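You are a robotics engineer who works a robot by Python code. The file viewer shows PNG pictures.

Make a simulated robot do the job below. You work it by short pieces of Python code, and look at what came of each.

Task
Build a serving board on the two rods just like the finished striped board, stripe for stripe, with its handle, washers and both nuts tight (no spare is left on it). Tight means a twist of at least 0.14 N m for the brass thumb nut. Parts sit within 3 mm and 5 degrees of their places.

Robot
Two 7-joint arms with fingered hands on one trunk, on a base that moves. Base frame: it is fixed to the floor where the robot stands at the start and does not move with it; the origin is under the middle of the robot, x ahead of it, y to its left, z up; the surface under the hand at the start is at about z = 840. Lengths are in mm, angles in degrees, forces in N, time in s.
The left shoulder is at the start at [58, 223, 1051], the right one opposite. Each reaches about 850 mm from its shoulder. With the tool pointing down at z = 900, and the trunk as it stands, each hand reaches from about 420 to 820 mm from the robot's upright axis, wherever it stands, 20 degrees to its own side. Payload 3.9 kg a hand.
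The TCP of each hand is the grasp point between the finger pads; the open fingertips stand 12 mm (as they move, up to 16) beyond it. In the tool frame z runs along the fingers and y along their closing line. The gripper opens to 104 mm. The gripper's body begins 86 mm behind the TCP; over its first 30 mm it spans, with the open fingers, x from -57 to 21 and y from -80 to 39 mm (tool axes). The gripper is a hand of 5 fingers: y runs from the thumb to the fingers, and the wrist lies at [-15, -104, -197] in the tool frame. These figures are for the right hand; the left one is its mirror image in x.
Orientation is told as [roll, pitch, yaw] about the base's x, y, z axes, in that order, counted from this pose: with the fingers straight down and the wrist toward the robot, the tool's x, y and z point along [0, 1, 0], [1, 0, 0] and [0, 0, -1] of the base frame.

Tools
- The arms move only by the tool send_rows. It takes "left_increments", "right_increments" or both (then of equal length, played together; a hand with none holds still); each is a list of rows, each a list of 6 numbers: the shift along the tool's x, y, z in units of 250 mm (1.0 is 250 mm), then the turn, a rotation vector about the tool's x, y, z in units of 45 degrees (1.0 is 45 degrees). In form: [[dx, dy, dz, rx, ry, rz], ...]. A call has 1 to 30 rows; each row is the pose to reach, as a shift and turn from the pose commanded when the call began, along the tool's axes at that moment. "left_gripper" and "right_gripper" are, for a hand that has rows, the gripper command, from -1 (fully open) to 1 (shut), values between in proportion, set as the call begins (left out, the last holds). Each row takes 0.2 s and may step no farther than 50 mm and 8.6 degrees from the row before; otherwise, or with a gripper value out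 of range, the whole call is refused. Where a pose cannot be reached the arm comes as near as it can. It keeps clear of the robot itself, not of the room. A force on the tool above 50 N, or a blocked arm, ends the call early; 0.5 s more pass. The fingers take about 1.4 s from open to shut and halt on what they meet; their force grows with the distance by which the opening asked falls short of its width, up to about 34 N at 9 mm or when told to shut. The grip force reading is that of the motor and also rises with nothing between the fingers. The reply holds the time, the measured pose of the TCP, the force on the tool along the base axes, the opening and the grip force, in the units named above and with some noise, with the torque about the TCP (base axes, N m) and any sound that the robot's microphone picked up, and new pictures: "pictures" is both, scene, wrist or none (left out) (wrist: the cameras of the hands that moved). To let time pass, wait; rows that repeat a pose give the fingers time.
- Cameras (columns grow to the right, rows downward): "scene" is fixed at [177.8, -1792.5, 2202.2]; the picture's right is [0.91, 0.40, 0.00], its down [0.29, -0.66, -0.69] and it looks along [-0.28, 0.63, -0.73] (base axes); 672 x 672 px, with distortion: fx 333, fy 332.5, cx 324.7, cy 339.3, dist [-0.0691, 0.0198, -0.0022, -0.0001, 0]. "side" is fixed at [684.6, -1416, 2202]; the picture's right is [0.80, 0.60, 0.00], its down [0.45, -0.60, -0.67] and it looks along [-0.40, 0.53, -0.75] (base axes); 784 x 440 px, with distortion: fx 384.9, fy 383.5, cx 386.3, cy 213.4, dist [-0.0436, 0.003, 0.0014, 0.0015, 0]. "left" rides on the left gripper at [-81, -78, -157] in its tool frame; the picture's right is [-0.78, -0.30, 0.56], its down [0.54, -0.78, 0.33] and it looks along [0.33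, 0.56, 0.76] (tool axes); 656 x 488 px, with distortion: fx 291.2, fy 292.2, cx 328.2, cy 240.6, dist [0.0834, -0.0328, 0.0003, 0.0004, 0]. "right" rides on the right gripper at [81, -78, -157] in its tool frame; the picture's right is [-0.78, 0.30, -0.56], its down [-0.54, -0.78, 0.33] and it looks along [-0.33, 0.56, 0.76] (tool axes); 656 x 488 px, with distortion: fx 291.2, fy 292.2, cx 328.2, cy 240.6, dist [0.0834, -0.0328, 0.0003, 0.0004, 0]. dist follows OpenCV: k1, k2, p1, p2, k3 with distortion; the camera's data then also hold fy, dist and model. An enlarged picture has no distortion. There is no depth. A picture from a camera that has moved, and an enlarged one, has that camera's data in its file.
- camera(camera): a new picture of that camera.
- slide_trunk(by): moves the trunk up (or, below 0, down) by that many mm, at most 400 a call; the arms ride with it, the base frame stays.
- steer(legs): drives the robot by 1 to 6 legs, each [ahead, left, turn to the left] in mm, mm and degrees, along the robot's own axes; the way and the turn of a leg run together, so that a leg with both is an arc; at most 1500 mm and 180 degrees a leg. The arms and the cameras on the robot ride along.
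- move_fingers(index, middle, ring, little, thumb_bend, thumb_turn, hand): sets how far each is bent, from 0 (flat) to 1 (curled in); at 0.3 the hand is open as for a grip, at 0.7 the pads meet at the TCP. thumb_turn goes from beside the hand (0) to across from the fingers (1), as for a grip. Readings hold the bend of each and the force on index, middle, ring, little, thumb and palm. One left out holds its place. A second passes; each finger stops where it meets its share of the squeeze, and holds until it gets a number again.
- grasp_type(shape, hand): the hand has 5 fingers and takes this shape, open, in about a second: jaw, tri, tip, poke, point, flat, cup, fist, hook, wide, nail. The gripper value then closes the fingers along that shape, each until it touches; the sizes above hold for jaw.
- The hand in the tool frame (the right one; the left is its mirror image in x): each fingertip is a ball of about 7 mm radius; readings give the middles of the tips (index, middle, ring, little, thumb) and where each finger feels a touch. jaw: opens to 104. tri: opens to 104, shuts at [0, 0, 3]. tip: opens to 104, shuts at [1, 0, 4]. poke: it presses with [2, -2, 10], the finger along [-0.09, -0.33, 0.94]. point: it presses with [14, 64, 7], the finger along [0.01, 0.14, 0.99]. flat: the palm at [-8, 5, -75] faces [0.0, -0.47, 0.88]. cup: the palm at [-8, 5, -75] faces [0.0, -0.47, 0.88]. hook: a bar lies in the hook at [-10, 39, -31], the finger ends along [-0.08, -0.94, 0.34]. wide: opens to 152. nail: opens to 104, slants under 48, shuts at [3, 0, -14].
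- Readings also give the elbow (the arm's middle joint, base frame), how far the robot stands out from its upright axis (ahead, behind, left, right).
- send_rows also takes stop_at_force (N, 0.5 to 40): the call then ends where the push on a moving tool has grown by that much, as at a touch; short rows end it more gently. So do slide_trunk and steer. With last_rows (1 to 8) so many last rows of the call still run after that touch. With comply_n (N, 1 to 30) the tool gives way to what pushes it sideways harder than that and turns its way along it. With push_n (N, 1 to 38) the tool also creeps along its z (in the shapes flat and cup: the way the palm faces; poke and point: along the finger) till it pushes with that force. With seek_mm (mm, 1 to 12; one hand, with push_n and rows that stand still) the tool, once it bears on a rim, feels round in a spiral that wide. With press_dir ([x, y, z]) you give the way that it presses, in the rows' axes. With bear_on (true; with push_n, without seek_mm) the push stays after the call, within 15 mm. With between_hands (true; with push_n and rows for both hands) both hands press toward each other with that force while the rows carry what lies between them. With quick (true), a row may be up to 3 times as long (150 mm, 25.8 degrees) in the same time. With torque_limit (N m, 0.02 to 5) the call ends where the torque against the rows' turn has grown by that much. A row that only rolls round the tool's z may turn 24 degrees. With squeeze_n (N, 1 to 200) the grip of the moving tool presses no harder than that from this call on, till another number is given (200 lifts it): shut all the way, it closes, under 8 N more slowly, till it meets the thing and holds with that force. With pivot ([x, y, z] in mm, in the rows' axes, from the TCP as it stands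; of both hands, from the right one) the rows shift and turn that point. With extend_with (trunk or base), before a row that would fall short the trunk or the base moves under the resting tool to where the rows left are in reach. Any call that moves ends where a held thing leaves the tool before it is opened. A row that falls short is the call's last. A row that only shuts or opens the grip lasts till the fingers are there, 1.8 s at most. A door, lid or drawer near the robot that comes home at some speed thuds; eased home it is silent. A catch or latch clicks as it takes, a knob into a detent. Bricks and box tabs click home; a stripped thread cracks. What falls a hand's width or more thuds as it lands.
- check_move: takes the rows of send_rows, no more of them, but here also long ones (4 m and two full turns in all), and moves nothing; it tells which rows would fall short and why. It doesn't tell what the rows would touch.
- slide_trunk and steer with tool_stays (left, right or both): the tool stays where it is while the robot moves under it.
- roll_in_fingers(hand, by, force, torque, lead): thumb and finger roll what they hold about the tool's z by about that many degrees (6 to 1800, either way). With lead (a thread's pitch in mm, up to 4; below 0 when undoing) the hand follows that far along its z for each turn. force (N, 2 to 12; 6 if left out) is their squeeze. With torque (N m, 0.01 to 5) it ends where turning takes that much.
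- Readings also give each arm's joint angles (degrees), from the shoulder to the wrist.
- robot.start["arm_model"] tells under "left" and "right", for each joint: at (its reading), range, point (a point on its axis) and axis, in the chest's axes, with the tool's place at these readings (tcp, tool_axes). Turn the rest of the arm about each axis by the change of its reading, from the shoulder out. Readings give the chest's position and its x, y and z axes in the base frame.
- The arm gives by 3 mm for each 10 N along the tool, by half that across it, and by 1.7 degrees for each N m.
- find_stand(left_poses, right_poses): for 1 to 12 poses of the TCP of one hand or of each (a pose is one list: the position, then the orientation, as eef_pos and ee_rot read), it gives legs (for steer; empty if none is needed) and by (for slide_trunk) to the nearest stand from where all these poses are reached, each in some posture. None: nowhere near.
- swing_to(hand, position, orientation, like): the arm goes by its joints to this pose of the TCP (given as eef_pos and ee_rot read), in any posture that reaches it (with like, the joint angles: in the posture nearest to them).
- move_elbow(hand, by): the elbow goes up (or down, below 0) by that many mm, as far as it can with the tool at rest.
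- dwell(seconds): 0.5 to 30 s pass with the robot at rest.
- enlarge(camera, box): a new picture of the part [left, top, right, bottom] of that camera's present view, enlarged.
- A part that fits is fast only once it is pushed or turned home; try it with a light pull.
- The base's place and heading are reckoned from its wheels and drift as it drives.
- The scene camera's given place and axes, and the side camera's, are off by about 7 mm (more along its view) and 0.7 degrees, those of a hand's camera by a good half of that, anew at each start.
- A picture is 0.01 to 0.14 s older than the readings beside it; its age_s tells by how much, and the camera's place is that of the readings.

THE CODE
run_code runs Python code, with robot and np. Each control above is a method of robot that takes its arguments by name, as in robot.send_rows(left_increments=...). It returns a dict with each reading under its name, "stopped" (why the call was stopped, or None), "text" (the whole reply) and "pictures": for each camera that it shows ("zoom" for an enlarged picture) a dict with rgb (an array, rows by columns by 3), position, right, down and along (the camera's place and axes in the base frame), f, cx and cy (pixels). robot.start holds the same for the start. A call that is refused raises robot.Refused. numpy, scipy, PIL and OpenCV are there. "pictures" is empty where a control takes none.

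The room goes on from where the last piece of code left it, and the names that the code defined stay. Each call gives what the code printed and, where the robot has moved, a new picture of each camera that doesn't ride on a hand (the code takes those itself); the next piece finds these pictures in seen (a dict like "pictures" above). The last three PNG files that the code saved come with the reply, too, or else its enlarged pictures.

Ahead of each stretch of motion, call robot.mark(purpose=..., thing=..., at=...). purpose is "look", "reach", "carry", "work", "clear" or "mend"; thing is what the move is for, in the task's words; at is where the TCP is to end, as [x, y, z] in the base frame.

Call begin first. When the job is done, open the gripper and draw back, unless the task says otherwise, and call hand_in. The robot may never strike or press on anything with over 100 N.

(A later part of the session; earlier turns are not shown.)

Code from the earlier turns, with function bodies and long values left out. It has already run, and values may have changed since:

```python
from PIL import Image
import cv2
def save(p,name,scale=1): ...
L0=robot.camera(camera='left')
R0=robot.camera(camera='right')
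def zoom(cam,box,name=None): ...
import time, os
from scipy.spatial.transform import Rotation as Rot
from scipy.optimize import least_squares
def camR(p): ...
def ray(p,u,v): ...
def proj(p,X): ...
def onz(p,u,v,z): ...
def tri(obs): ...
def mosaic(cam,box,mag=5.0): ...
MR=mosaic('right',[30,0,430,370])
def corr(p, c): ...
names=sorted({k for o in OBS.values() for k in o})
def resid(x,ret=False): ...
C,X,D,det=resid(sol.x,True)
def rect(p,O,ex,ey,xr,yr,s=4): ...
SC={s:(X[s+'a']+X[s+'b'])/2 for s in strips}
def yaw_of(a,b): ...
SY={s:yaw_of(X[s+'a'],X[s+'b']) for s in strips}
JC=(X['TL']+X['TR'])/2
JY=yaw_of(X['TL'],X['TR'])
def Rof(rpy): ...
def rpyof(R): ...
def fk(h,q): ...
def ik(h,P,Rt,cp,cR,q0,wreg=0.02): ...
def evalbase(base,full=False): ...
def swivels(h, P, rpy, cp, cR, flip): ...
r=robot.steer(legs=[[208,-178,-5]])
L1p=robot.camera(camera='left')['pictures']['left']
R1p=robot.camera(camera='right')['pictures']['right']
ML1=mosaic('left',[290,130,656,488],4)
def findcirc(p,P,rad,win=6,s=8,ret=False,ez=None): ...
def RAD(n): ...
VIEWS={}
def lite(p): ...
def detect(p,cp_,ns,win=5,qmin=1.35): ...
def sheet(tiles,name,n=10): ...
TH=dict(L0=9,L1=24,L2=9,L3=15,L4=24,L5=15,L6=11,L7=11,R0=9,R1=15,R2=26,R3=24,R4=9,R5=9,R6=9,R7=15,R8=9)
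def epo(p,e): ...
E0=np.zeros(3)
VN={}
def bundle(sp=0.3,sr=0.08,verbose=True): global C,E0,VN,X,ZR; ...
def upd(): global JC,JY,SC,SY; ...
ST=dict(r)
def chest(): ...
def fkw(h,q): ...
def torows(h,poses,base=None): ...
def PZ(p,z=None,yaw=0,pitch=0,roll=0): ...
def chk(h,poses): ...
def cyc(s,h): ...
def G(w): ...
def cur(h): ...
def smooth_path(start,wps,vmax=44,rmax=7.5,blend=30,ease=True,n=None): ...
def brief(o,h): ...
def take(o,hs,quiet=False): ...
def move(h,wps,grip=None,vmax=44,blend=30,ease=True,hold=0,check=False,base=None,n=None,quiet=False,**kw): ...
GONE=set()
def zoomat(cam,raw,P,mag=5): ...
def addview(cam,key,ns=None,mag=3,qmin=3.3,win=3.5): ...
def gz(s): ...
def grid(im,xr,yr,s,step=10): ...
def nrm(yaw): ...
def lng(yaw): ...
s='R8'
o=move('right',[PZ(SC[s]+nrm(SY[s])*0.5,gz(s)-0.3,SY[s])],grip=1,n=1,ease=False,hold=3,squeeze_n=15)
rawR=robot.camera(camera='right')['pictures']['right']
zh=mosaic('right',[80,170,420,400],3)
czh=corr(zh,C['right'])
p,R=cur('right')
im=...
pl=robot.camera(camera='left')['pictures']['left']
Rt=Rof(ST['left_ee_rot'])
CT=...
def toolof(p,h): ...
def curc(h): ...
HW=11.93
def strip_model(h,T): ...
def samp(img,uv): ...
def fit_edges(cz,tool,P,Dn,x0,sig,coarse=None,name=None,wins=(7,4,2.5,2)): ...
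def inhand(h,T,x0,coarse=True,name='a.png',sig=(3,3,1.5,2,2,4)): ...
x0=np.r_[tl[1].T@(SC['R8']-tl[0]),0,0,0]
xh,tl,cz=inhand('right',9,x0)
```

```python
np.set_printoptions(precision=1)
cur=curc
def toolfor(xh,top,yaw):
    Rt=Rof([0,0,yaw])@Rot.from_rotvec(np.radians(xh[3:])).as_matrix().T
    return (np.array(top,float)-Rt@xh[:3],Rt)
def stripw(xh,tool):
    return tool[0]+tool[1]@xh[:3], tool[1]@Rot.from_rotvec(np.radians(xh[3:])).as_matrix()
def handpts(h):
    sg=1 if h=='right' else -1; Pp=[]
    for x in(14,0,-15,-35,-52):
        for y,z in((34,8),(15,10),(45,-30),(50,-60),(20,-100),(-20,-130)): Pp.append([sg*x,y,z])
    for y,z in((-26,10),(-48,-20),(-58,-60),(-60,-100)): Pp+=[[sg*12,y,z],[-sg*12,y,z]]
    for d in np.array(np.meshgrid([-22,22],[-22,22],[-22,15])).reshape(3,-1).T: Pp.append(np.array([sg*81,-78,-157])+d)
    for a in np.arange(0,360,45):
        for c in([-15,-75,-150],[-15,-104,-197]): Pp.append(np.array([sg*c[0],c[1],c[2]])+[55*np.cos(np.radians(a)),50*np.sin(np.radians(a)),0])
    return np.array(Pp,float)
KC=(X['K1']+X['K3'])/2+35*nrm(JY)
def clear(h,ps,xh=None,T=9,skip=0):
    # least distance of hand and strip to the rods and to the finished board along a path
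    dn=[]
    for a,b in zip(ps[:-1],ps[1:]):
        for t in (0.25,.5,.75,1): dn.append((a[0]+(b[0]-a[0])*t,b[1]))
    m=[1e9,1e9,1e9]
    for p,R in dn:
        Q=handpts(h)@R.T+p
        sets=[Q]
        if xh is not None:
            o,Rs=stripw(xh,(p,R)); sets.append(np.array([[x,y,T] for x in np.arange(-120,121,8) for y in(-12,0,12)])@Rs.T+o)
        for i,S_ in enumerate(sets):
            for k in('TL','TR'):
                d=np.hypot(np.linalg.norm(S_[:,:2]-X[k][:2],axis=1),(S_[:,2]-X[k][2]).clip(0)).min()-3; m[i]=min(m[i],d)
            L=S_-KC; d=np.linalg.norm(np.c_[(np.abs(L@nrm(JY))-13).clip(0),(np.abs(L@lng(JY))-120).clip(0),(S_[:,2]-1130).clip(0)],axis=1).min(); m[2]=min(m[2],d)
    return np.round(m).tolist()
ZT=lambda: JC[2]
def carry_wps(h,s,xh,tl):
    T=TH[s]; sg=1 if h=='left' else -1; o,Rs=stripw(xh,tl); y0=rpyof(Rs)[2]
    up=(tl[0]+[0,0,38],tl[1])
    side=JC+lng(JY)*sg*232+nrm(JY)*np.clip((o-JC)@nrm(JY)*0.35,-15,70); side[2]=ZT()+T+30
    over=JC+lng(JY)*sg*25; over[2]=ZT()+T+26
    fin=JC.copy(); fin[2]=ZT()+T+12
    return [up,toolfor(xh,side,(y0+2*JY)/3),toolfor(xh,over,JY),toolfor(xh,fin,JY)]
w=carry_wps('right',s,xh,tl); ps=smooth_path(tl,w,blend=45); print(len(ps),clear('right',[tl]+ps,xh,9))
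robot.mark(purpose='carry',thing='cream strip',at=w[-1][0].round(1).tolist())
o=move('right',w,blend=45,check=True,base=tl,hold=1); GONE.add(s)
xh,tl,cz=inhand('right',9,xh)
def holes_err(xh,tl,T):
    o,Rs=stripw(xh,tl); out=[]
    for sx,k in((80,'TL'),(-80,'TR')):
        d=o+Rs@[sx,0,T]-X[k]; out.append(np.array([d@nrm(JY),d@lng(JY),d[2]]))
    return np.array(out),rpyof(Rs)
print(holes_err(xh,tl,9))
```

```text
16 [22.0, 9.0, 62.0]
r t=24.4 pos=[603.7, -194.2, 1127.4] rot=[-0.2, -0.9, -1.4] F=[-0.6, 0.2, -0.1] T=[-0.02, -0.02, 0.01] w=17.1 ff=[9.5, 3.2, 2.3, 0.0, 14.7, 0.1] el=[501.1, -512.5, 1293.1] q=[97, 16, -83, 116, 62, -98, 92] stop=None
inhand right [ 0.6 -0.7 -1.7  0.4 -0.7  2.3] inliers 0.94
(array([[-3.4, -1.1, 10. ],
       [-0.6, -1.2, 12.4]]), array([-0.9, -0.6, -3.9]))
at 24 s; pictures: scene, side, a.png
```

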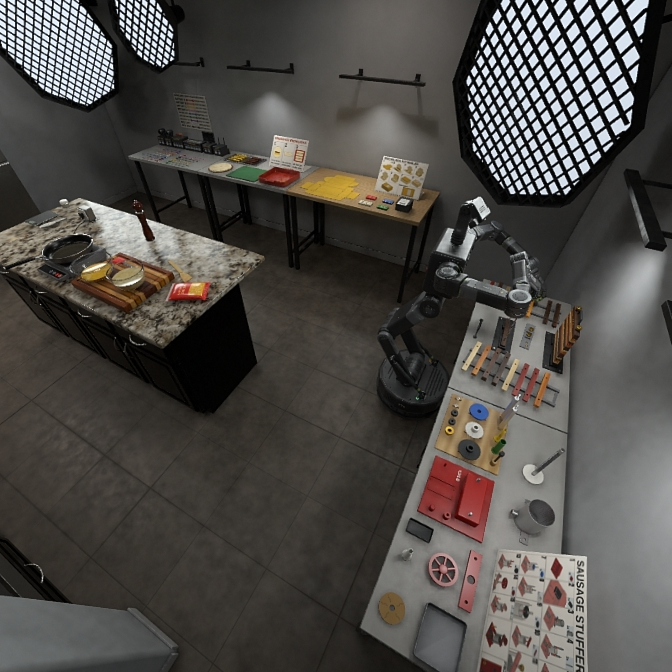

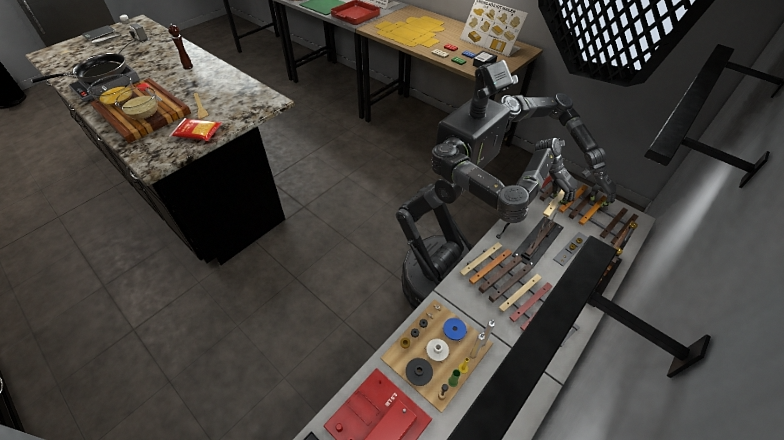

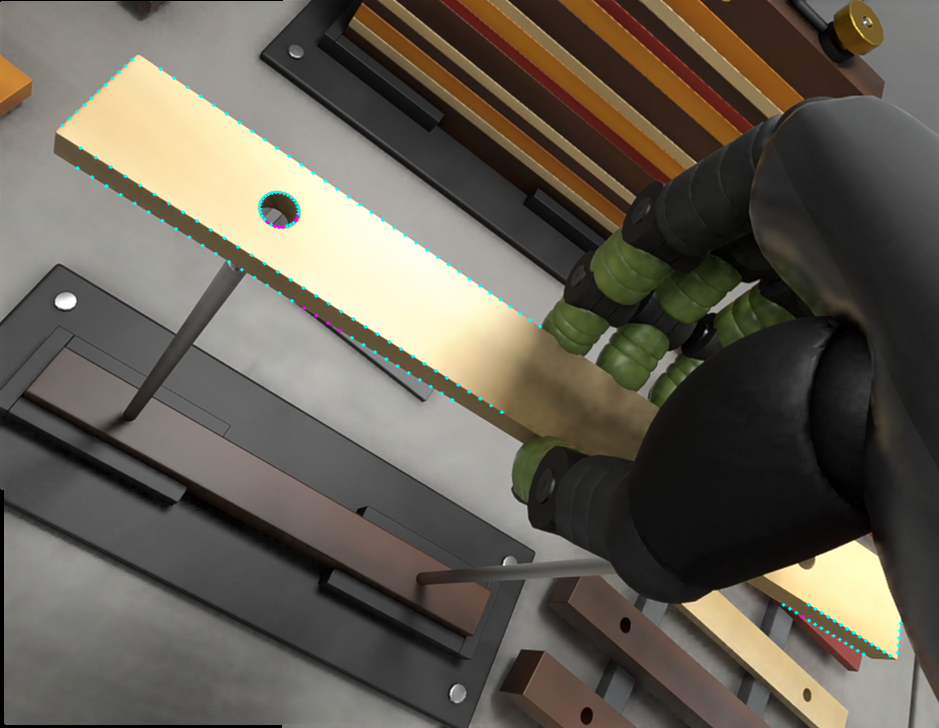

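```python
rawR,t1=addview('right','R4',ns=[n for n in names if n[0] not in 'T'],qmin=3.0,win=4.5); sheet(t1,'a.png')
t=time.time();bundle();print(time.time()-t,JC,JY)
def rod_offsets(cz,zs=(1070,1040,1000,950,900)):
    out={}
    img=np.asarray(cz['rgb']).astype(np.float32)
    for k in('TL','TR'):
        v=X[k]-np.array(cz['position']); v[2]=0; v/=np.linalg.norm(v); e=np.array([-v[1],v[0],0]); res=[]
        for z in zs:
            ts=np.arange(-8,8.01,0.1); Q=np.array([X[k][0],X[k][1],0])+ts[None,:,None]*e+np.arange(z-5,z+5,.5)[:,None,None]*np.array([0,0,1.])
            pr=samp(img,proj(cz,Q.reshape(-1,3)).reshape(*Q.shape[:2],2)).mean(0); g=np.r_[0,0,np.linalg.norm(pr[4:]-pr[:-4],axis=1),0,0]
            sc=np.sqrt(g[:-60]*g[60:]); i=sc.argmax(); res.append((z,round(float(ts[i]+3),2),round(float(sc[i]))))
        out[k]=(e.round(2),res)
    return out
xh,tl,cz=inhand('right',9,xh,False,'b.png'); print(rod_offsets(cz)); print(holes_err(xh,tl,9))
zd_=zoom('side',[520,180,600,240],'c.png')
```

```text
{'left': array([3.27, 1.4 , 2.81, 0.18, 0.21, 0.2 ]), 'right': array([ 2.22, -2.51, -2.94,  0.16, -0.29, -0.13]), 'scene': array([-0.44, -0.05,  5.93, -0.43,  0.23,  0.09]), 'side': array([-1.68,  0.23, -7.26, -0.53, -0.28, -0.35])} E0 [ 2.54 -2.36 -0.22] rail 855.19
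ML1 25 0.18 [ 0.17 -0.22 -0.03  0.07  0.01 -0.08] {}
MR1 20 0.17 [-0.04  0.   -0.14  0.01 -0.06  0.03] {}
ML 25 0.16 [-0.27  0.05 -0.01 -0.01 -0.04  0.09] {}
MR 24 0.17 [ 0.08  0.15  0.17 -0.02 -0.01 -0.03] {}
MS 29 0.12 [-0. -0.  0. -0.  0.  0.] {}
MD 34 0.11 [-0.  0. -0. -0. -0. -0.] {}
R2 12 0.12 [ 0.1  -0.03 -0.09  0.01  0.   -0.01] {}
L2 6 0.23 [ 0.09  0.17  0.07 -0.03  0.05  0.01] {}
R3 4 0.1 [ 0.1  -0.11 -0.12  0.01  0.06  0.  ] {}
R4 14 2.49 [-0.28 -0.03  0.18  0.01 -0.01 -0.  ] {'R6b': array([ 4.66, 12.27])}
9.539875507354736 [ 602.5 -194.  1109.6] -4.876178407223436
inhand right [ 0.5 -0.2 -1.6  0.3 -0.7  2.3] inliers 0.94
{'TL': (array([0., 1., 0.]), [(1070, -0.1, 101), (1040, -0.1, 114), (1000, -0.2, 53), (950, -0.2, 53), (900, -0.2, 78)]), 'TR': (array([0.9, 0.4, 0. ]), [(1070, 0.6, 2), (1040, -0.1, 21), (1000, -0.1, 18), (950, -0.1, 10), (900, -0.1, 40)])}
(array([[-3.1, -0.8,  9.9],
       [-0.3, -0.9, 12.4]]), array([-0.9, -0.6, -3.8]))
at 24 s; pictures: a.png, b.png, c.png
```

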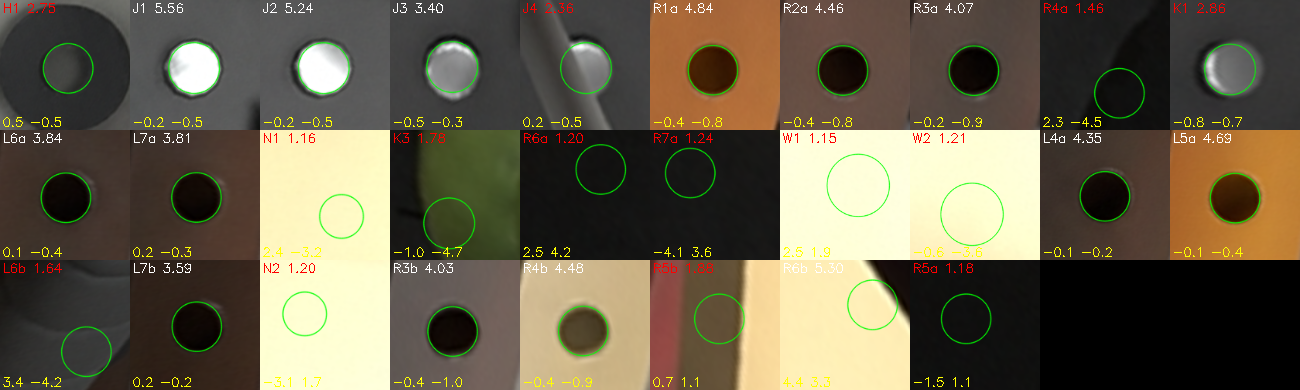

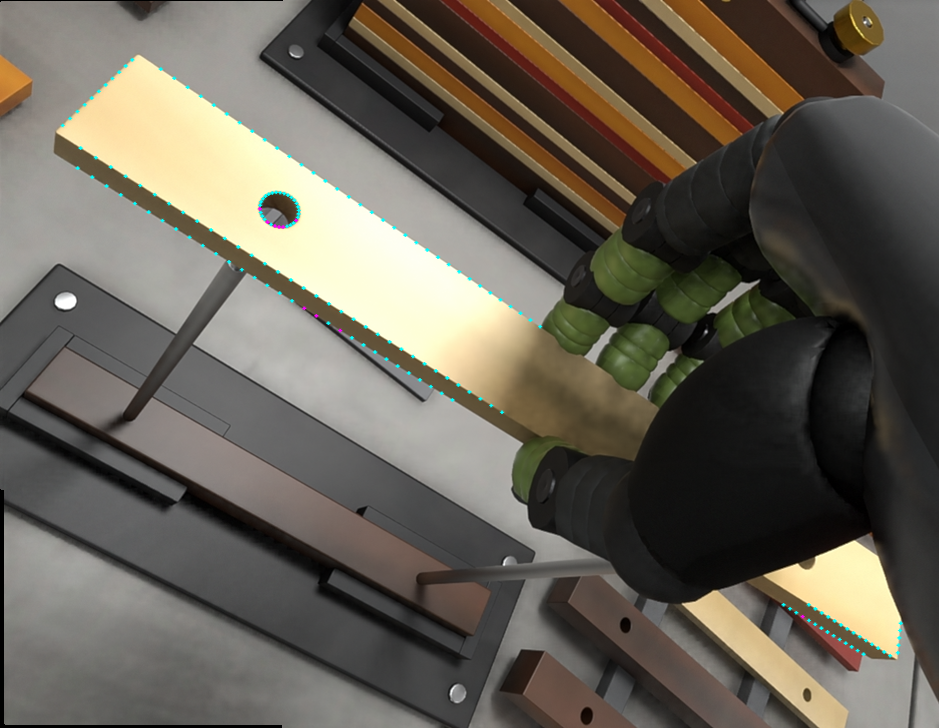

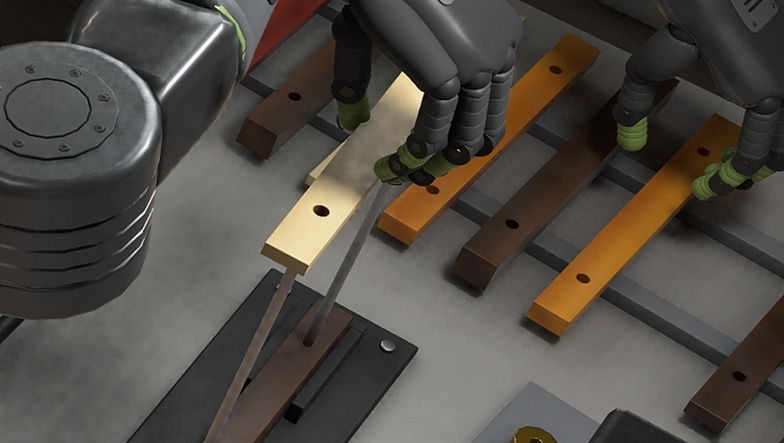

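```python
del VIEWS['R4']['ob']['R6b']; bundle(verbose=False)
xh,tl,cz=inhand('right',9,xh,False,None); print(holes_err(xh,tl,9))
def at_h(xh,T,dz): return toolfor(xh,[JC[0],JC[1],JC[2]+T+dz],JY)
robot.mark(purpose='carry',thing='cream strip',at=[602.5,-194,884])
o=move('right',[at_h(xh,9,4)],n=1,ease=False,hold=1,base=tl)
xh,tl,cz=inhand('right',9,xh,False,None); print(holes_err(xh,tl,9))
def sidecheck(xh,tl,cam='side',sx=-80):
    o_,Rs=stripw(xh,tl); Ph=o_+Rs@[sx,0,0]
    raw=epo(corr(robot.camera(camera=cam)['pictures'][cam],C[cam]),E0)
    z=epo(corr(zoomat(cam,raw,Ph,7),C[cam]),E0); Pn,q,sc=findcirc(z,Ph,3.95,3)
    return (Pn-Ph).round(2),round(float(q),1)
print(sidecheck(xh,tl))
```

```text
inhand right [ 0.1 -0.5 -1.6  0.4 -0.7  2.3] inliers 0.95
(array([[-3. , -0.8,  9.9],
       [-0.2, -0.9, 12.3]]), array([-0.9, -0.6, -3.8]))
r t=26.0 pos=[603.3, -193.9, 1120.0] rot=[0.7, -0.5, -2.5] F=[0.6, -0.5, 0.3] T=[0.0, 0.02, -0.02] w=16.6 ff=[9.3, 3.0, 2.8, 0.1, 14.8, 0.1] el=[500.3, -509.7, 1287.8] q=[96, 16, -83, 116, 61, -98, 93] stop=None
inhand right [ 0.2 -0.6 -1.7  0.3 -1.3  2.2] inliers 0.97
(array([[ 1.1, -0.3,  3.5],
       [ 1.2, -0.5,  5.1]]), array([-0.6, -0.2, -4.8]))
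(array([-1.4,  0. ,  0. ]), 3.3)
at 26 s; pictures: scene, side, 192_zoom.png, 193_zoom.png, 195_zoom.png
```

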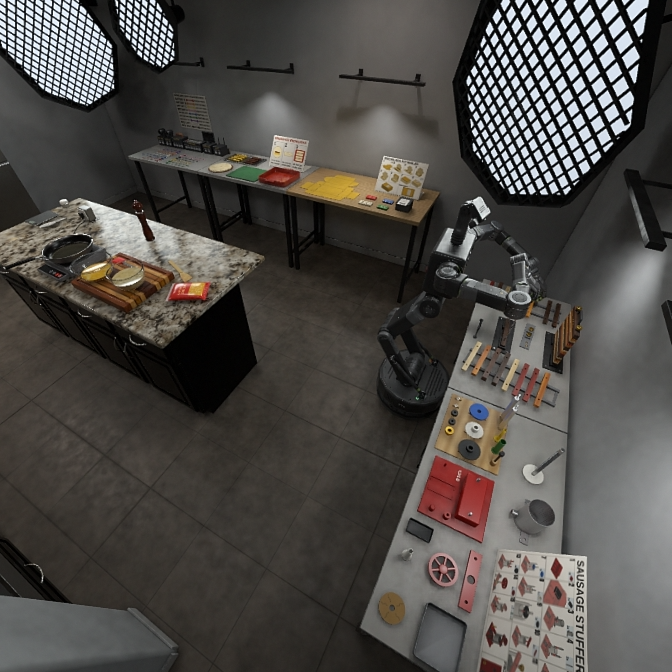

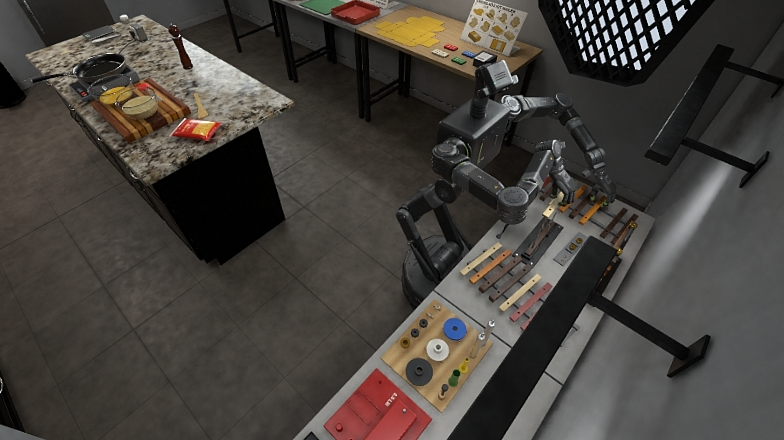

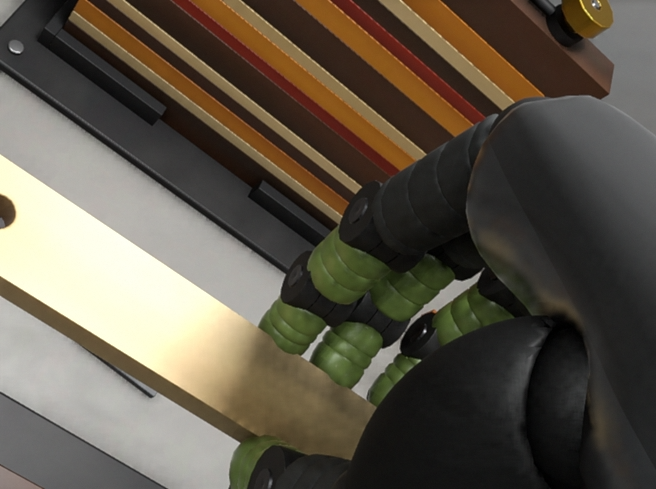

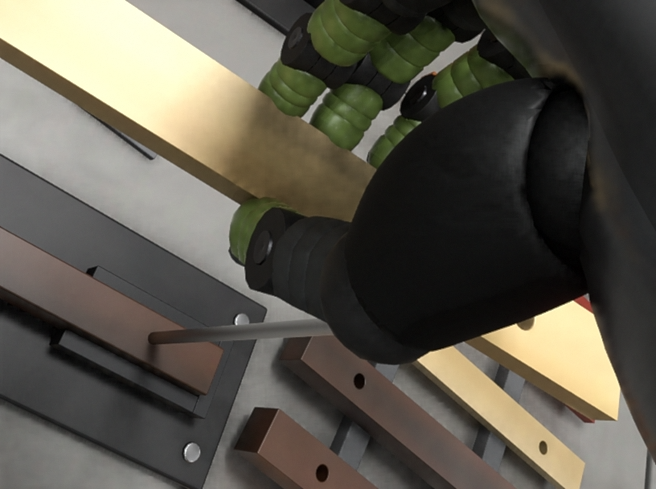

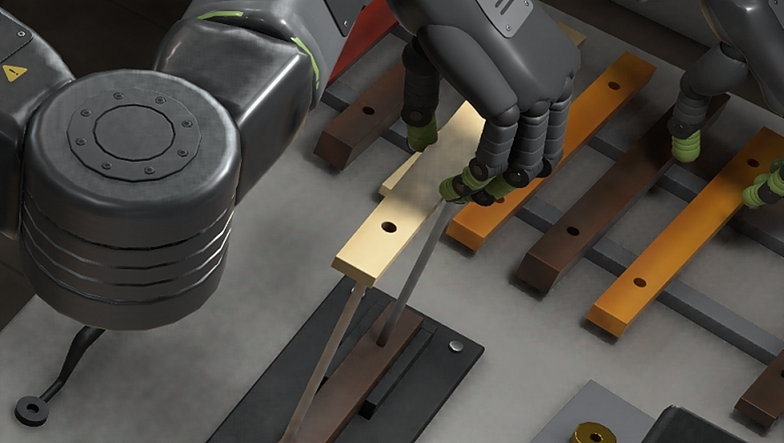

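```python
np.set_printoptions(precision=2)
zq=epo(corr(zd_,C['side']),E0); Pn,q,sc=findcirc(zq,X['TR']+[0,0,21.3],3.95,4); d=Pn-X['TR']; print('before',d@nrm(JY),d@lng(JY),q)
print('side TR obs', onz(epo(corr(VIEWS['MD']['p'],C['side']),E0),*VIEWS['MD']['ob']['TR'],JC[2])-X['TR'])
def resect(h,cz,ns,win=3.5,qmin=3.0):
    ob,t=detect(cz,cz,[n for n in ns if n not in GONE and n[:2] not in GONE],win,qmin); ks=list(ob)
    f=lambda c:np.r_[(proj(corr(cz,c),[X[k] for k in ks])-np.array([ob[k] for k in ks])).ravel()/0.4,c[:3]/1.0,c[3:]/0.1]
    s_=least_squares(f,np.zeros(6),loss='cauchy'); return corr(cz,s_.x),s_.x,ks,t,np.abs(s_.fun[:-6]).max()*0.4
zz=mosaic('right',[0,60,500,488],2.7); czz=corr(zz,C['right'])
cz2,c_,ks,t,mx=resect('right',czz,[n for n in names if n[0]!='T']); print(c_,ks,mx); sheet(t,'a.png')
print(rod_offsets(czz))
o_,Rs=stripw(xh,tl)
for sx in(80,-80):
    Ph=o_+Rs@[sx,0,0]; loc=camR(czz)@(Ph-czz['position']); print(camR(cz2).T@loc+cz2['position']-Ph)
```

```text
before 0.010553319800555079 -0.2822024560334006 4.085142
side TR obs [ 0.11 -0.37 -0.02]
[-0.55  1.06 -0.53 -0.03 -0.04 -0.1 ] ['J1', 'J2', 'L4a', 'L5a', 'L6a', 'L7a', 'R1a', 'R2a', 'R2b', 'R3a', 'R3b', 'R4b', 'R5b'] 5.212553865524342
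{'TL': (array([0.03, 1.  , 0.  ]), [(1070, -0.1, 90), (1040, -0.0, 100), (1000, -0.0, 46), (950, -0.0, 52), (900, 0.1, 69)]), 'TR': (array([0.92, 0.38, 0.  ]), [(1070, -0.5, 1), (1040, -3.4, 4), (1000, 1.5, 21), (950, 1.6, 13), (900, 1.7, 37)])}
[-1.5   0.09 -0.38]
[-1.3   0.06 -0.29]
at 26 s; pictures: a.png
```

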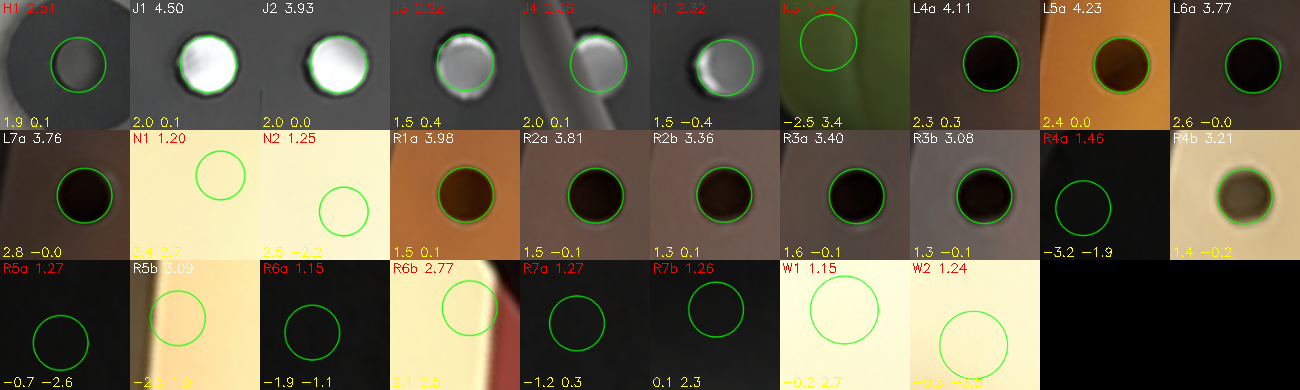

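```python
np.set_printoptions(precision=1)
def rel(h,ds,grip=None,**kw):
    # world shifts from the commanded pose, orientation kept
    Rt=Rof(ST[h+'_ee_rot']); rows=[list(map(float,np.r_[Rt.T@np.array(d,float)/250,0,0,0])) for d in ds]
    a={h+'_increments':rows}
    if grip is not None: a[h+'_gripper']=grip
    return take(robot.send_rows(**a,**kw),[h])
o=rel('right',[[0.2,0.3,-z] for z in (4,8,12,16,20,24)],stop_at_force=3)
xh,tl,cz=inhand('right',9,xh,False,'a.png'); print(holes_err(xh,tl,9))
```

```text
r t=27.6 pos=[605.6, -192.0, 1096.7] rot=[0.7, -0.4, -2.5] F=[0.6, -0.1, -1.0] T=[0.0, 0.0, 0.03] w=16.6 ff=[9.2, 2.9, 2.8, 0.0, 14.9, 0.1] el=[505.5, -509.9, 1273.3] q=[94, 16, -85, 116, 58, -97, 94] stop=None
inhand right [ 0.4 -0.4 -1.5  0.3 -1.5  2.3] inliers 0.9
(array([[  1.4,   1.1, -19.8],
       [  1.3,   0.9, -17.3]]), array([-0.9, -0.2, -4.9]))
at 28 s; pictures: scene, side, a.png
```

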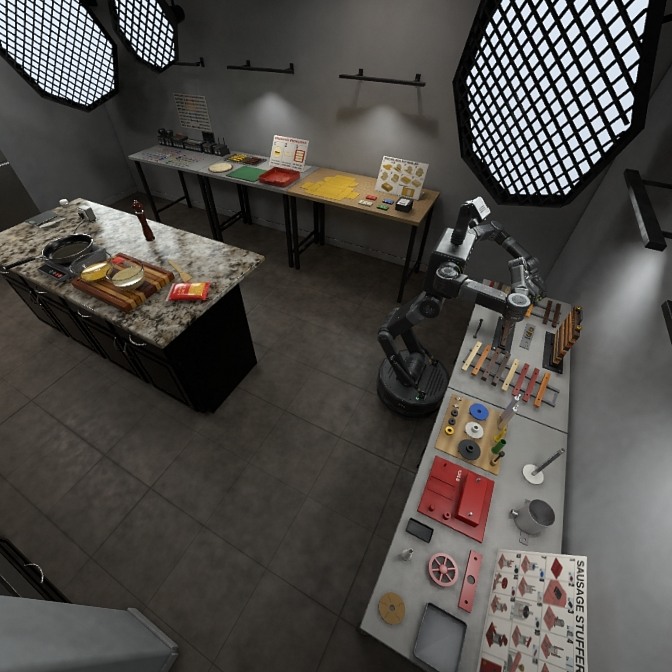

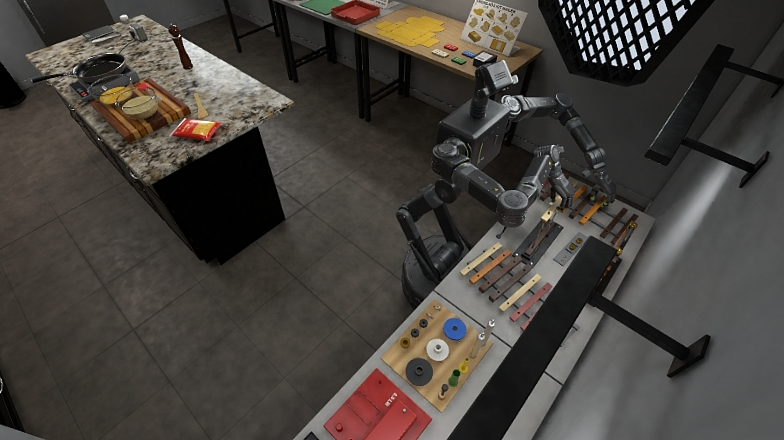

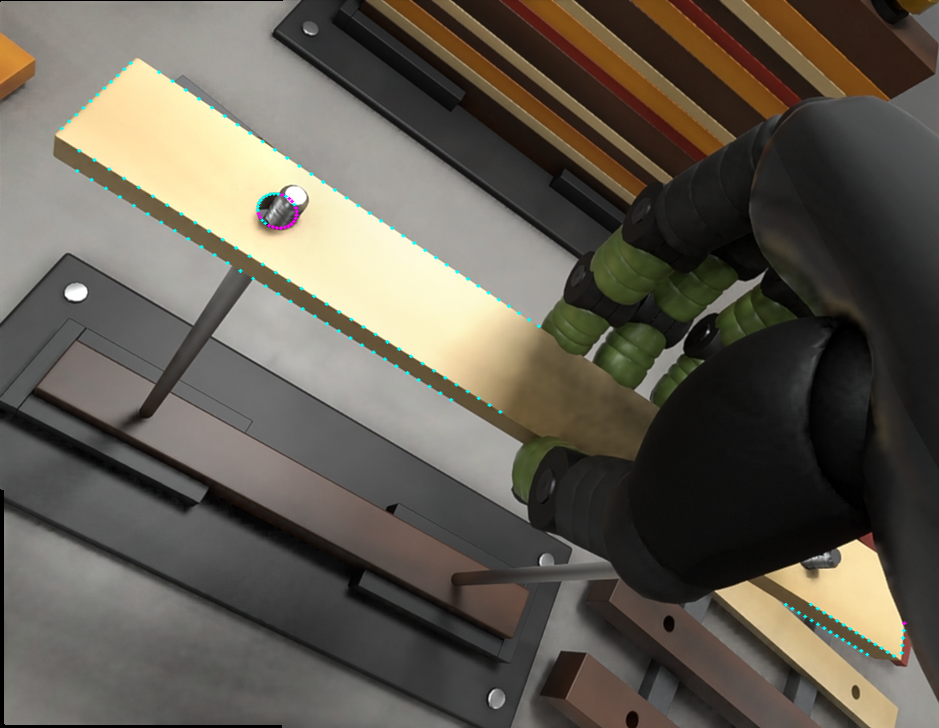

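```python
ZTOP=878.2
def ramp(Ltot,v):
    m=max(1,int(np.ceil(Ltot/v+1.1))); w=np.ones(m)
    if m>=3: w[0]=.5;w[-1]=.4
    return np.cumsum(w)/w.sum()*Ltot
Ld=(JC[2]-18.5)-(ZTOP+5)
o=rel('right',[[0,-0.6*min(1,z/30),-z] for z in ramp(Ld,28)])
xh,tl,cz=inhand('right',9,xh,False,'a.png'); print(holes_err(xh,tl,9)[0]+[0,0,JC[2]-ZTOP])
```

```text
r t=29.8 pos=[606.9, -192.8, 890.0] rot=[0.7, -0.5, -2.5] F=[-0.2, 0.0, 0.0] T=[-0.03, -0.02, 0.03] w=16.6 ff=[9.4, 2.9, 2.5, 0.0, 15.0, 0.1] el=[494.0, -500.6, 1158.8] q=[74, 15, -105, 108, 31, -83, 102] stop=None
inhand right [ 0.1 -0.8 -2.   0.8 -1.4  2.3] inliers 0.89
[[1.8 1.8 3.5]
 [2.  1.7 5.8]]
at 30 s; pictures: scene, side, a.png
```

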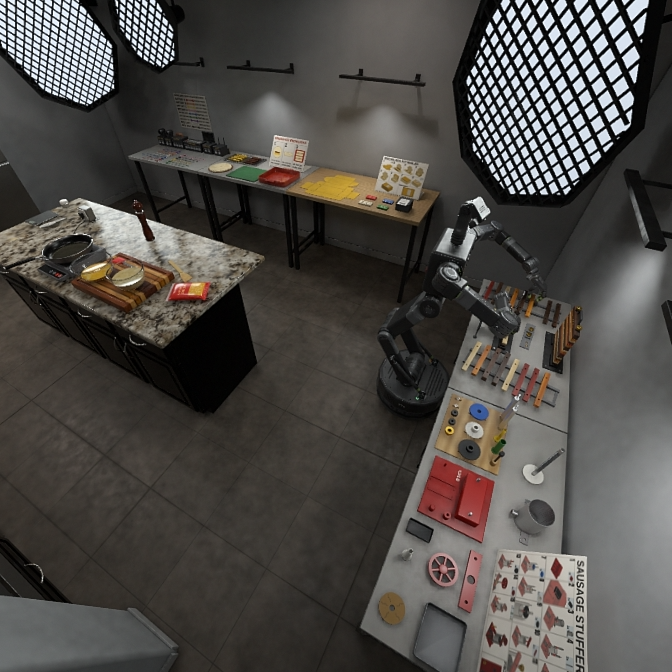

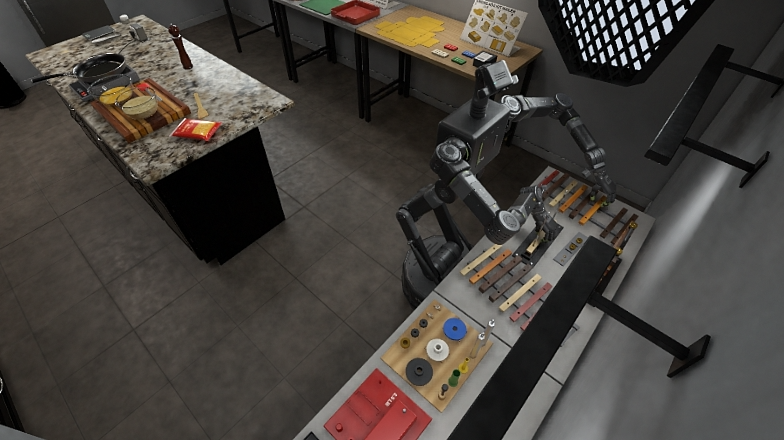

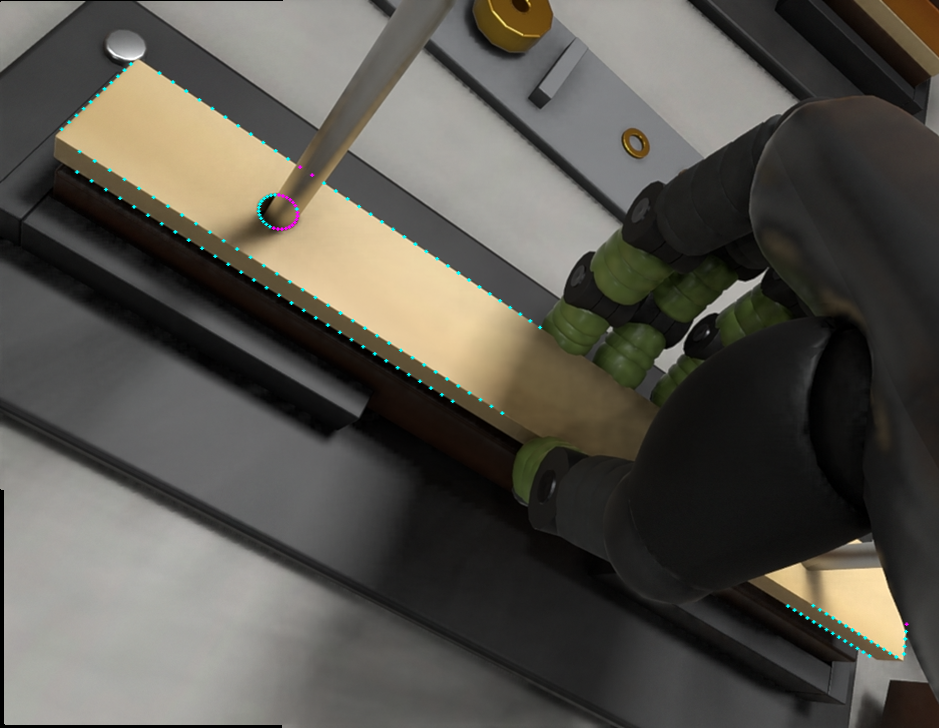

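```python
o=rel('right',[[-0.4,-0.8,-z] for z in (2,4,6,8)],stop_at_force=3)
print(o['text'][:300])
xh2,tl,cz=inhand('right',9,xh,False,'a.png'); print(holes_err(xh2,tl,9)[0]+[0,0,JC[2]-ZTOP])
```

```text
r t=31.3 pos=[606.7, -192.4, 883.1] rot=[0.7, -0.4, -2.5] F=[-0.4, 0.6, 0.1] T=[0.03, 0.0, -0.02] w=16.7 ff=[9.5, 2.9, 2.1, 0.1, 15.3, 0.0] el=[487.7, -501.9, 1154.7] q=[73, 15, -105, 108, 30, -82, 102] stop=stopped in row 4 (right hand): the force on the tool changed by as much as was asked; the commanded pose now lies on the row's line, as far along as the tool got
time: 31.3
left_eef_pos: [738.2, 129.6, 916.3]
left_ee_rot: [-0.4, -0.1, -9.7]
left_wrist_force: [0.0, -0.1, -1.1]
left_torque: [0.04, 0.01, -0.02]
left_gripper_width: 35.8
left_gripper_force: 0.0
left_shape: jaw
left_bend: [0.56, 0.56, 0.56, 0.56, 0.56, 1.0]
left_finger forces: [0.0, 0.0, 0.0, 0.0,
inhand right [ 0.1 -0.9 -2.2  0.4 -0.6  2. ] inliers 0.92
[[ 2.2 -0.2 -1.2]
 [ 2.9 -0.3 -1.3]]
at 31 s; pictures: scene, side, a.png
```

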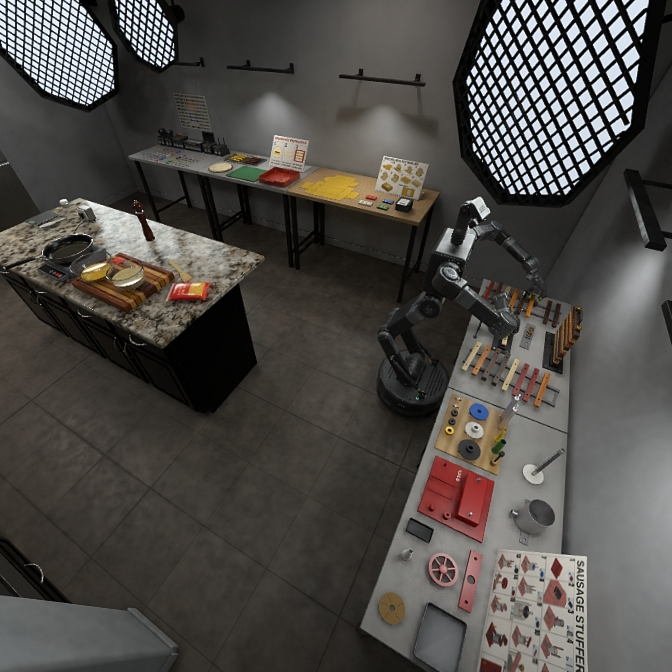

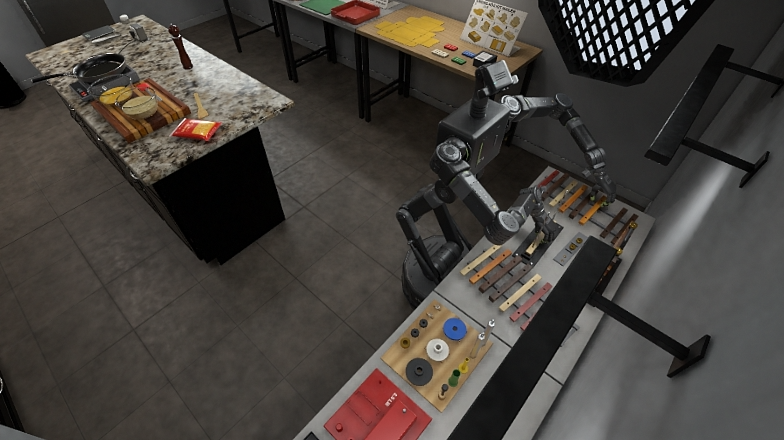

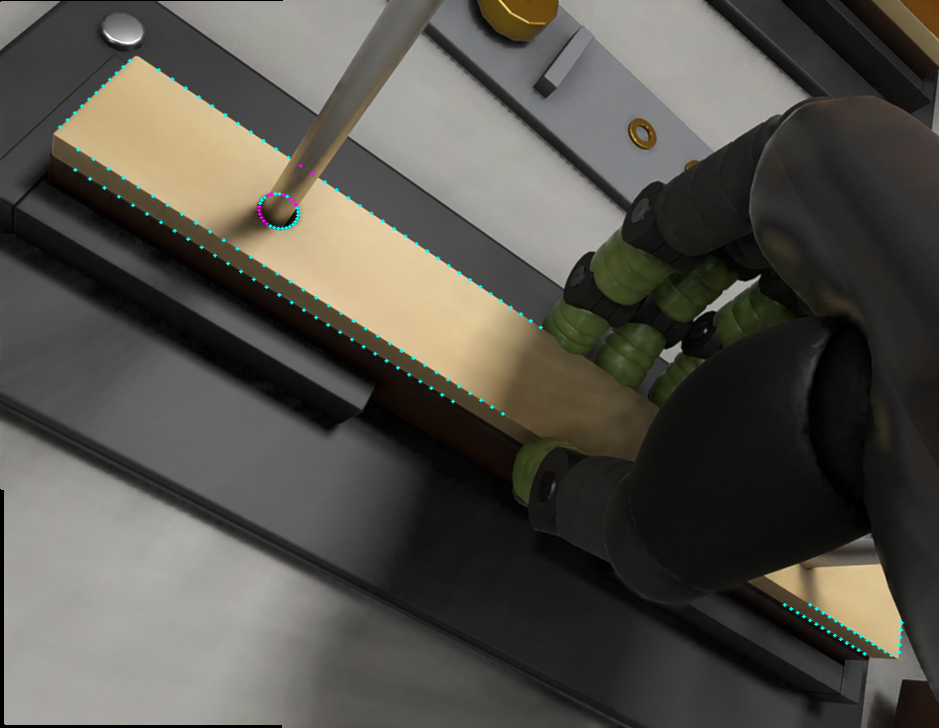

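```python
ZTOP=877.3+9
def hover(s):
    if s=='R0': return PZ(SC[s],896,SY[s],pitch=13)
    if s=='R1': return PZ(SC[s],903,SY[s],pitch=4)
    return PZ(SC[s],max(897,ZR+TH[s]+30),SY[s])
def leave_wps(h,tl,goal,ztop):
    sg=1 if h=='left' else -1; n,l=nrm(JY),lng(JY); z1=max(ztop+27,tl[0][2]+24)
    a=tl[0].copy(); a[2]=z1
    b=JC-n*80; b[2]=z1+4
    far=(goal[0]-JC)@n
    c=JC-n*80+l*sg*(150 if far>-60 else 110); c[2]=max(z1*.6+.4*915,915)
    w=[(a,tl[1]),(b,Rof([0,0,JY])),(c,Rof([0,0,JY]))]
    if far>-60:
        d=JC+n*min(far-10,10)+l*sg*245; d[2]=max(z1*.3+.7*915,915); w.append((d,goal[1]))
    if far>60:
        e=goal[0]-n*22; e[2]=max(915,goal[0][2]+8); w.append((e,goal[1]))
    return w+[goal]
def send(h,ps,base,grip=None,check=True,**kw):
    rows=torows(h,ps,base)
    if check:
        t=robot.check_move(**{h+'_increments':rows})['text']
        if not t.startswith('every row'): print(t); raise Exception('out of reach')
    a={h+'_increments':rows}
    if grip is not None: a[h+'_gripper']=grip
    return take(robot.send_rows(**a,**kw),[h])
def leave(h,goal,thing,ztop,width=35):
    tl=cur(h); w=leave_wps(h,tl,goal,ztop); ps=smooth_path(tl,w,blend=28)
    c=clear(h,[tl]+ps); print('rows',len(ps),'clear',c); assert c[0]>8 and c[2]>15
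    robot.mark(purpose='clear',thing=thing,at=goal[0].round(1).tolist())
    return send(h,[tl]+ps,tl,grip=G(width))
o=leave('right',hover('R0'),'cream strip',ZTOP)
zoom('side',[490,190,590,280],'a.png');
```

```text
rows 10 clear [22.0, 1000000000.0, 203.0]
r t=35.6 pos=[445.2, -440.7, 892.6] rot=[0.4, 12.8, -13.8] F=[0.6, 0.0, -0.1] T=[0.01, -0.04, -0.02] w=35.6 ff=[0.0, 0.0, 0.0, 0.0, 0.1, 0.1] el=[301.9, -713.6, 1208.2] q=[77, 68, -115, 143, 31, -74, 98] stop=None
at 36 s; pictures: scene, side, a.png
```

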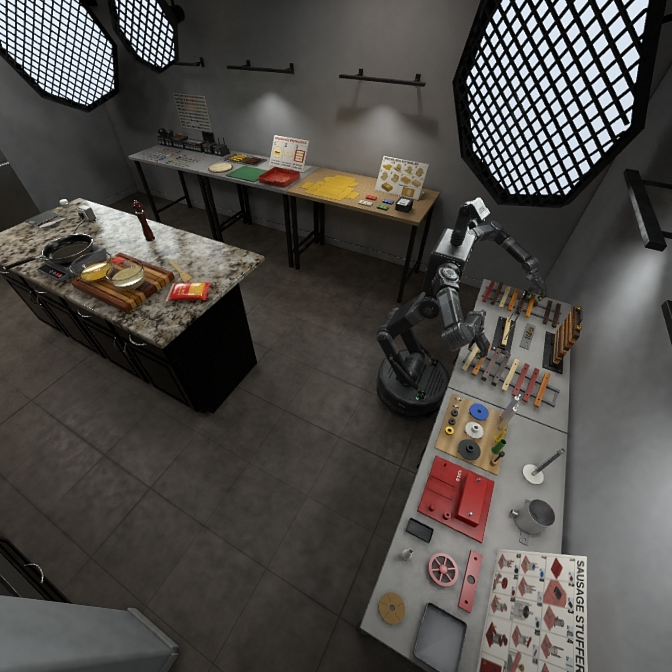

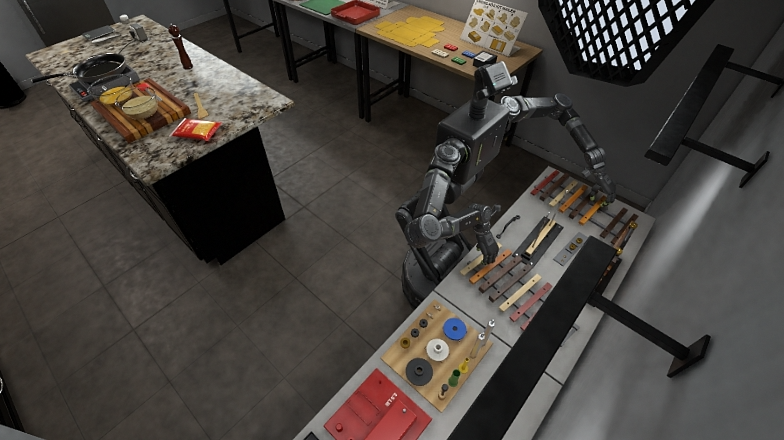

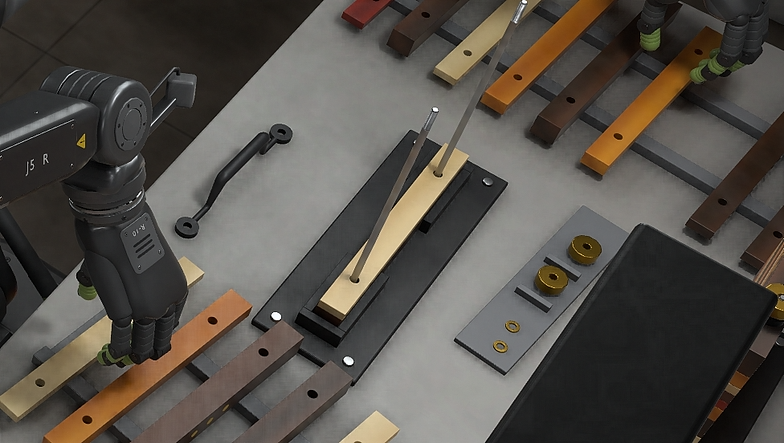

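```python
def bigview(h):
    z=mosaic(h,[0,60,500,488] if h=='right' else [156,60,656,488],2.7); return z,corr(z,C[h])
def rodobs(cz,ztop):
    img=np.asarray(cz['rgb']).astype(np.float32); out=[]
    for k in('TL','TR'):
        v=X[k]-np.array(cz['position']); v[2]=0; v/=np.linalg.norm(v); e=np.array([-v[1],v[0],0])
        for z in np.arange(ztop+8,1076,10):
            ts=np.arange(-7,7.01,0.1); Q=np.array([X[k][0],X[k][1],0])+ts[None,:,None]*e+np.arange(z-4,z+4,.5)[:,None,None]*np.array([0,0,1.])
            pr=samp(img,proj(cz,Q.reshape(-1,3)).reshape(*Q.shape[:2],2)).mean(0); g=np.r_[0,0,np.linalg.norm(pr[4:]-pr[:-4],axis=1),0,0]
            sc=np.sqrt(g[:-60]*g[60:]); i=sc.argmax()
            if sc[i]>8 and 0<i<len(sc)-1: out.append((k,z,e,proj(cz,np.array([X[k][0],X[k][1],z])+e*(ts[i]+3))[0],ts[i]+3))
    return out
def locate(h,cz,ztop,verbose=True,extra=()):
    ns=[n for n in names if n[0]!='T' and n not in GONE and n[:2] not in GONE]
    ob,t=detect(cz,cz,ns,4.5,3.0); ks=list(ob); ro=rodobs(cz,ztop)
    def f(c):
        q=corr(cz,c); rr=[]
        if ks: rr+=list((proj(q,[X[k] for k in ks])-np.array([ob[k] for k in ks])).ravel()/0.5)
        for k,z,e,uv,_ in ro:
            o,d=ray(q,*uv); n=np.array([-d[1],d[0],0]);n/=np.linalg.norm(n); rr.append((X[k]-o)@n/0.25)
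        return np.r_[rr,c[:3]/1.2,c[3:]/0.1]
    s1=least_squares(f,np.zeros(6),loss='soft_l1'); s_=least_squares(f,s1.x,loss='cauchy'); c=s_.x; q=corr(cz,c)
    e=s_.fun[:2*len(ks)].reshape(-1,2); good=[k for k,x in zip(ks,e) if np.abs(x).max()<2.5]; er=s_.fun[2*len(ks):-6]
    if verbose: print('  locate shift',(q['position']-cz['position']).round(2).tolist(),'rot',c[3:].round(2).tolist(),'circles',len(good),'/',len(ks),'rod',{k:(sum(1 for o,x in zip(ro,er) if o[0]==k and abs(x)<2),sum(1 for o in ro if o[0]==k)) for k in('TL','TR')})
    return q
def tool_from_corr(q,h):
    # undo the mount correction of a corrected camera to get the tool pose
    c=C[h]; Rc=camR(q).T@Rot.from_rotvec(np.radians(c[3:6])).as_matrix().T
    p=dict(position=np.array(q['position'])-Rc@c[:3],right=Rc[:,0],down=Rc[:,1],along=Rc[:,2]); return toolof(p,h)
def measure(h,T,x0,ztop,name='a.png',coarse=True,model=None,sig=(3,3,1.5,2,2,4)):
    z,cz=bigview(h); q=locate(h,cz,ztop); tool=tool_from_corr(q,h); P,Dn=model or strip_model(h,T)
    co=(np.arange(-1,1.1,1),np.arange(-3,3.1,0.75),np.arange(-2.5,2.6,0.5)) if coarse else None
    x,fr=fit_edges(q,tool,P,Dn,np.array(x0,float),np.array(sig,float),co,name)
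    print('  inhand',x.round(2).tolist(),'inliers',round(fr,2)); return x,tool,q,fr
def relpose(tl,top,yaw): return np.r_[tl[1].T@(np.array(top)-tl[0]),np.degrees(Rot.from_matrix(tl[1].T@Rof([0,0,yaw])).as_rotvec())]
def sight(h,s,name='a.png'):
    tl=cur(h); x0=relpose(tl,SC[s],SY[s]); z,cz=bigview(h); P,Dn=strip_model(h,TH[s])
    x,fr=fit_edges(cz,tl,P,Dn,x0,np.array([2,2,1.2,.15,.15,2]),(np.arange(-3,3.1,1),np.arange(-4,4.1,.8),np.arange(-1,1.1,.5)),name)
    o,Rs=stripw(x,tl); print('  strip seen off by',(o-SC[s]).round(2).tolist(),round(rpyof(Rs)[2]-SY[s],2),'inliers',round(fr,2)); return tl,o,rpyof(Rs)[2],fr
tl,top,yw,fr=sight('left','L5')
```

```text
strip seen off by [-1.54, -0.89, -0.05] 0.11 inliers 0.8
at 36 s; pictures: a.png
```

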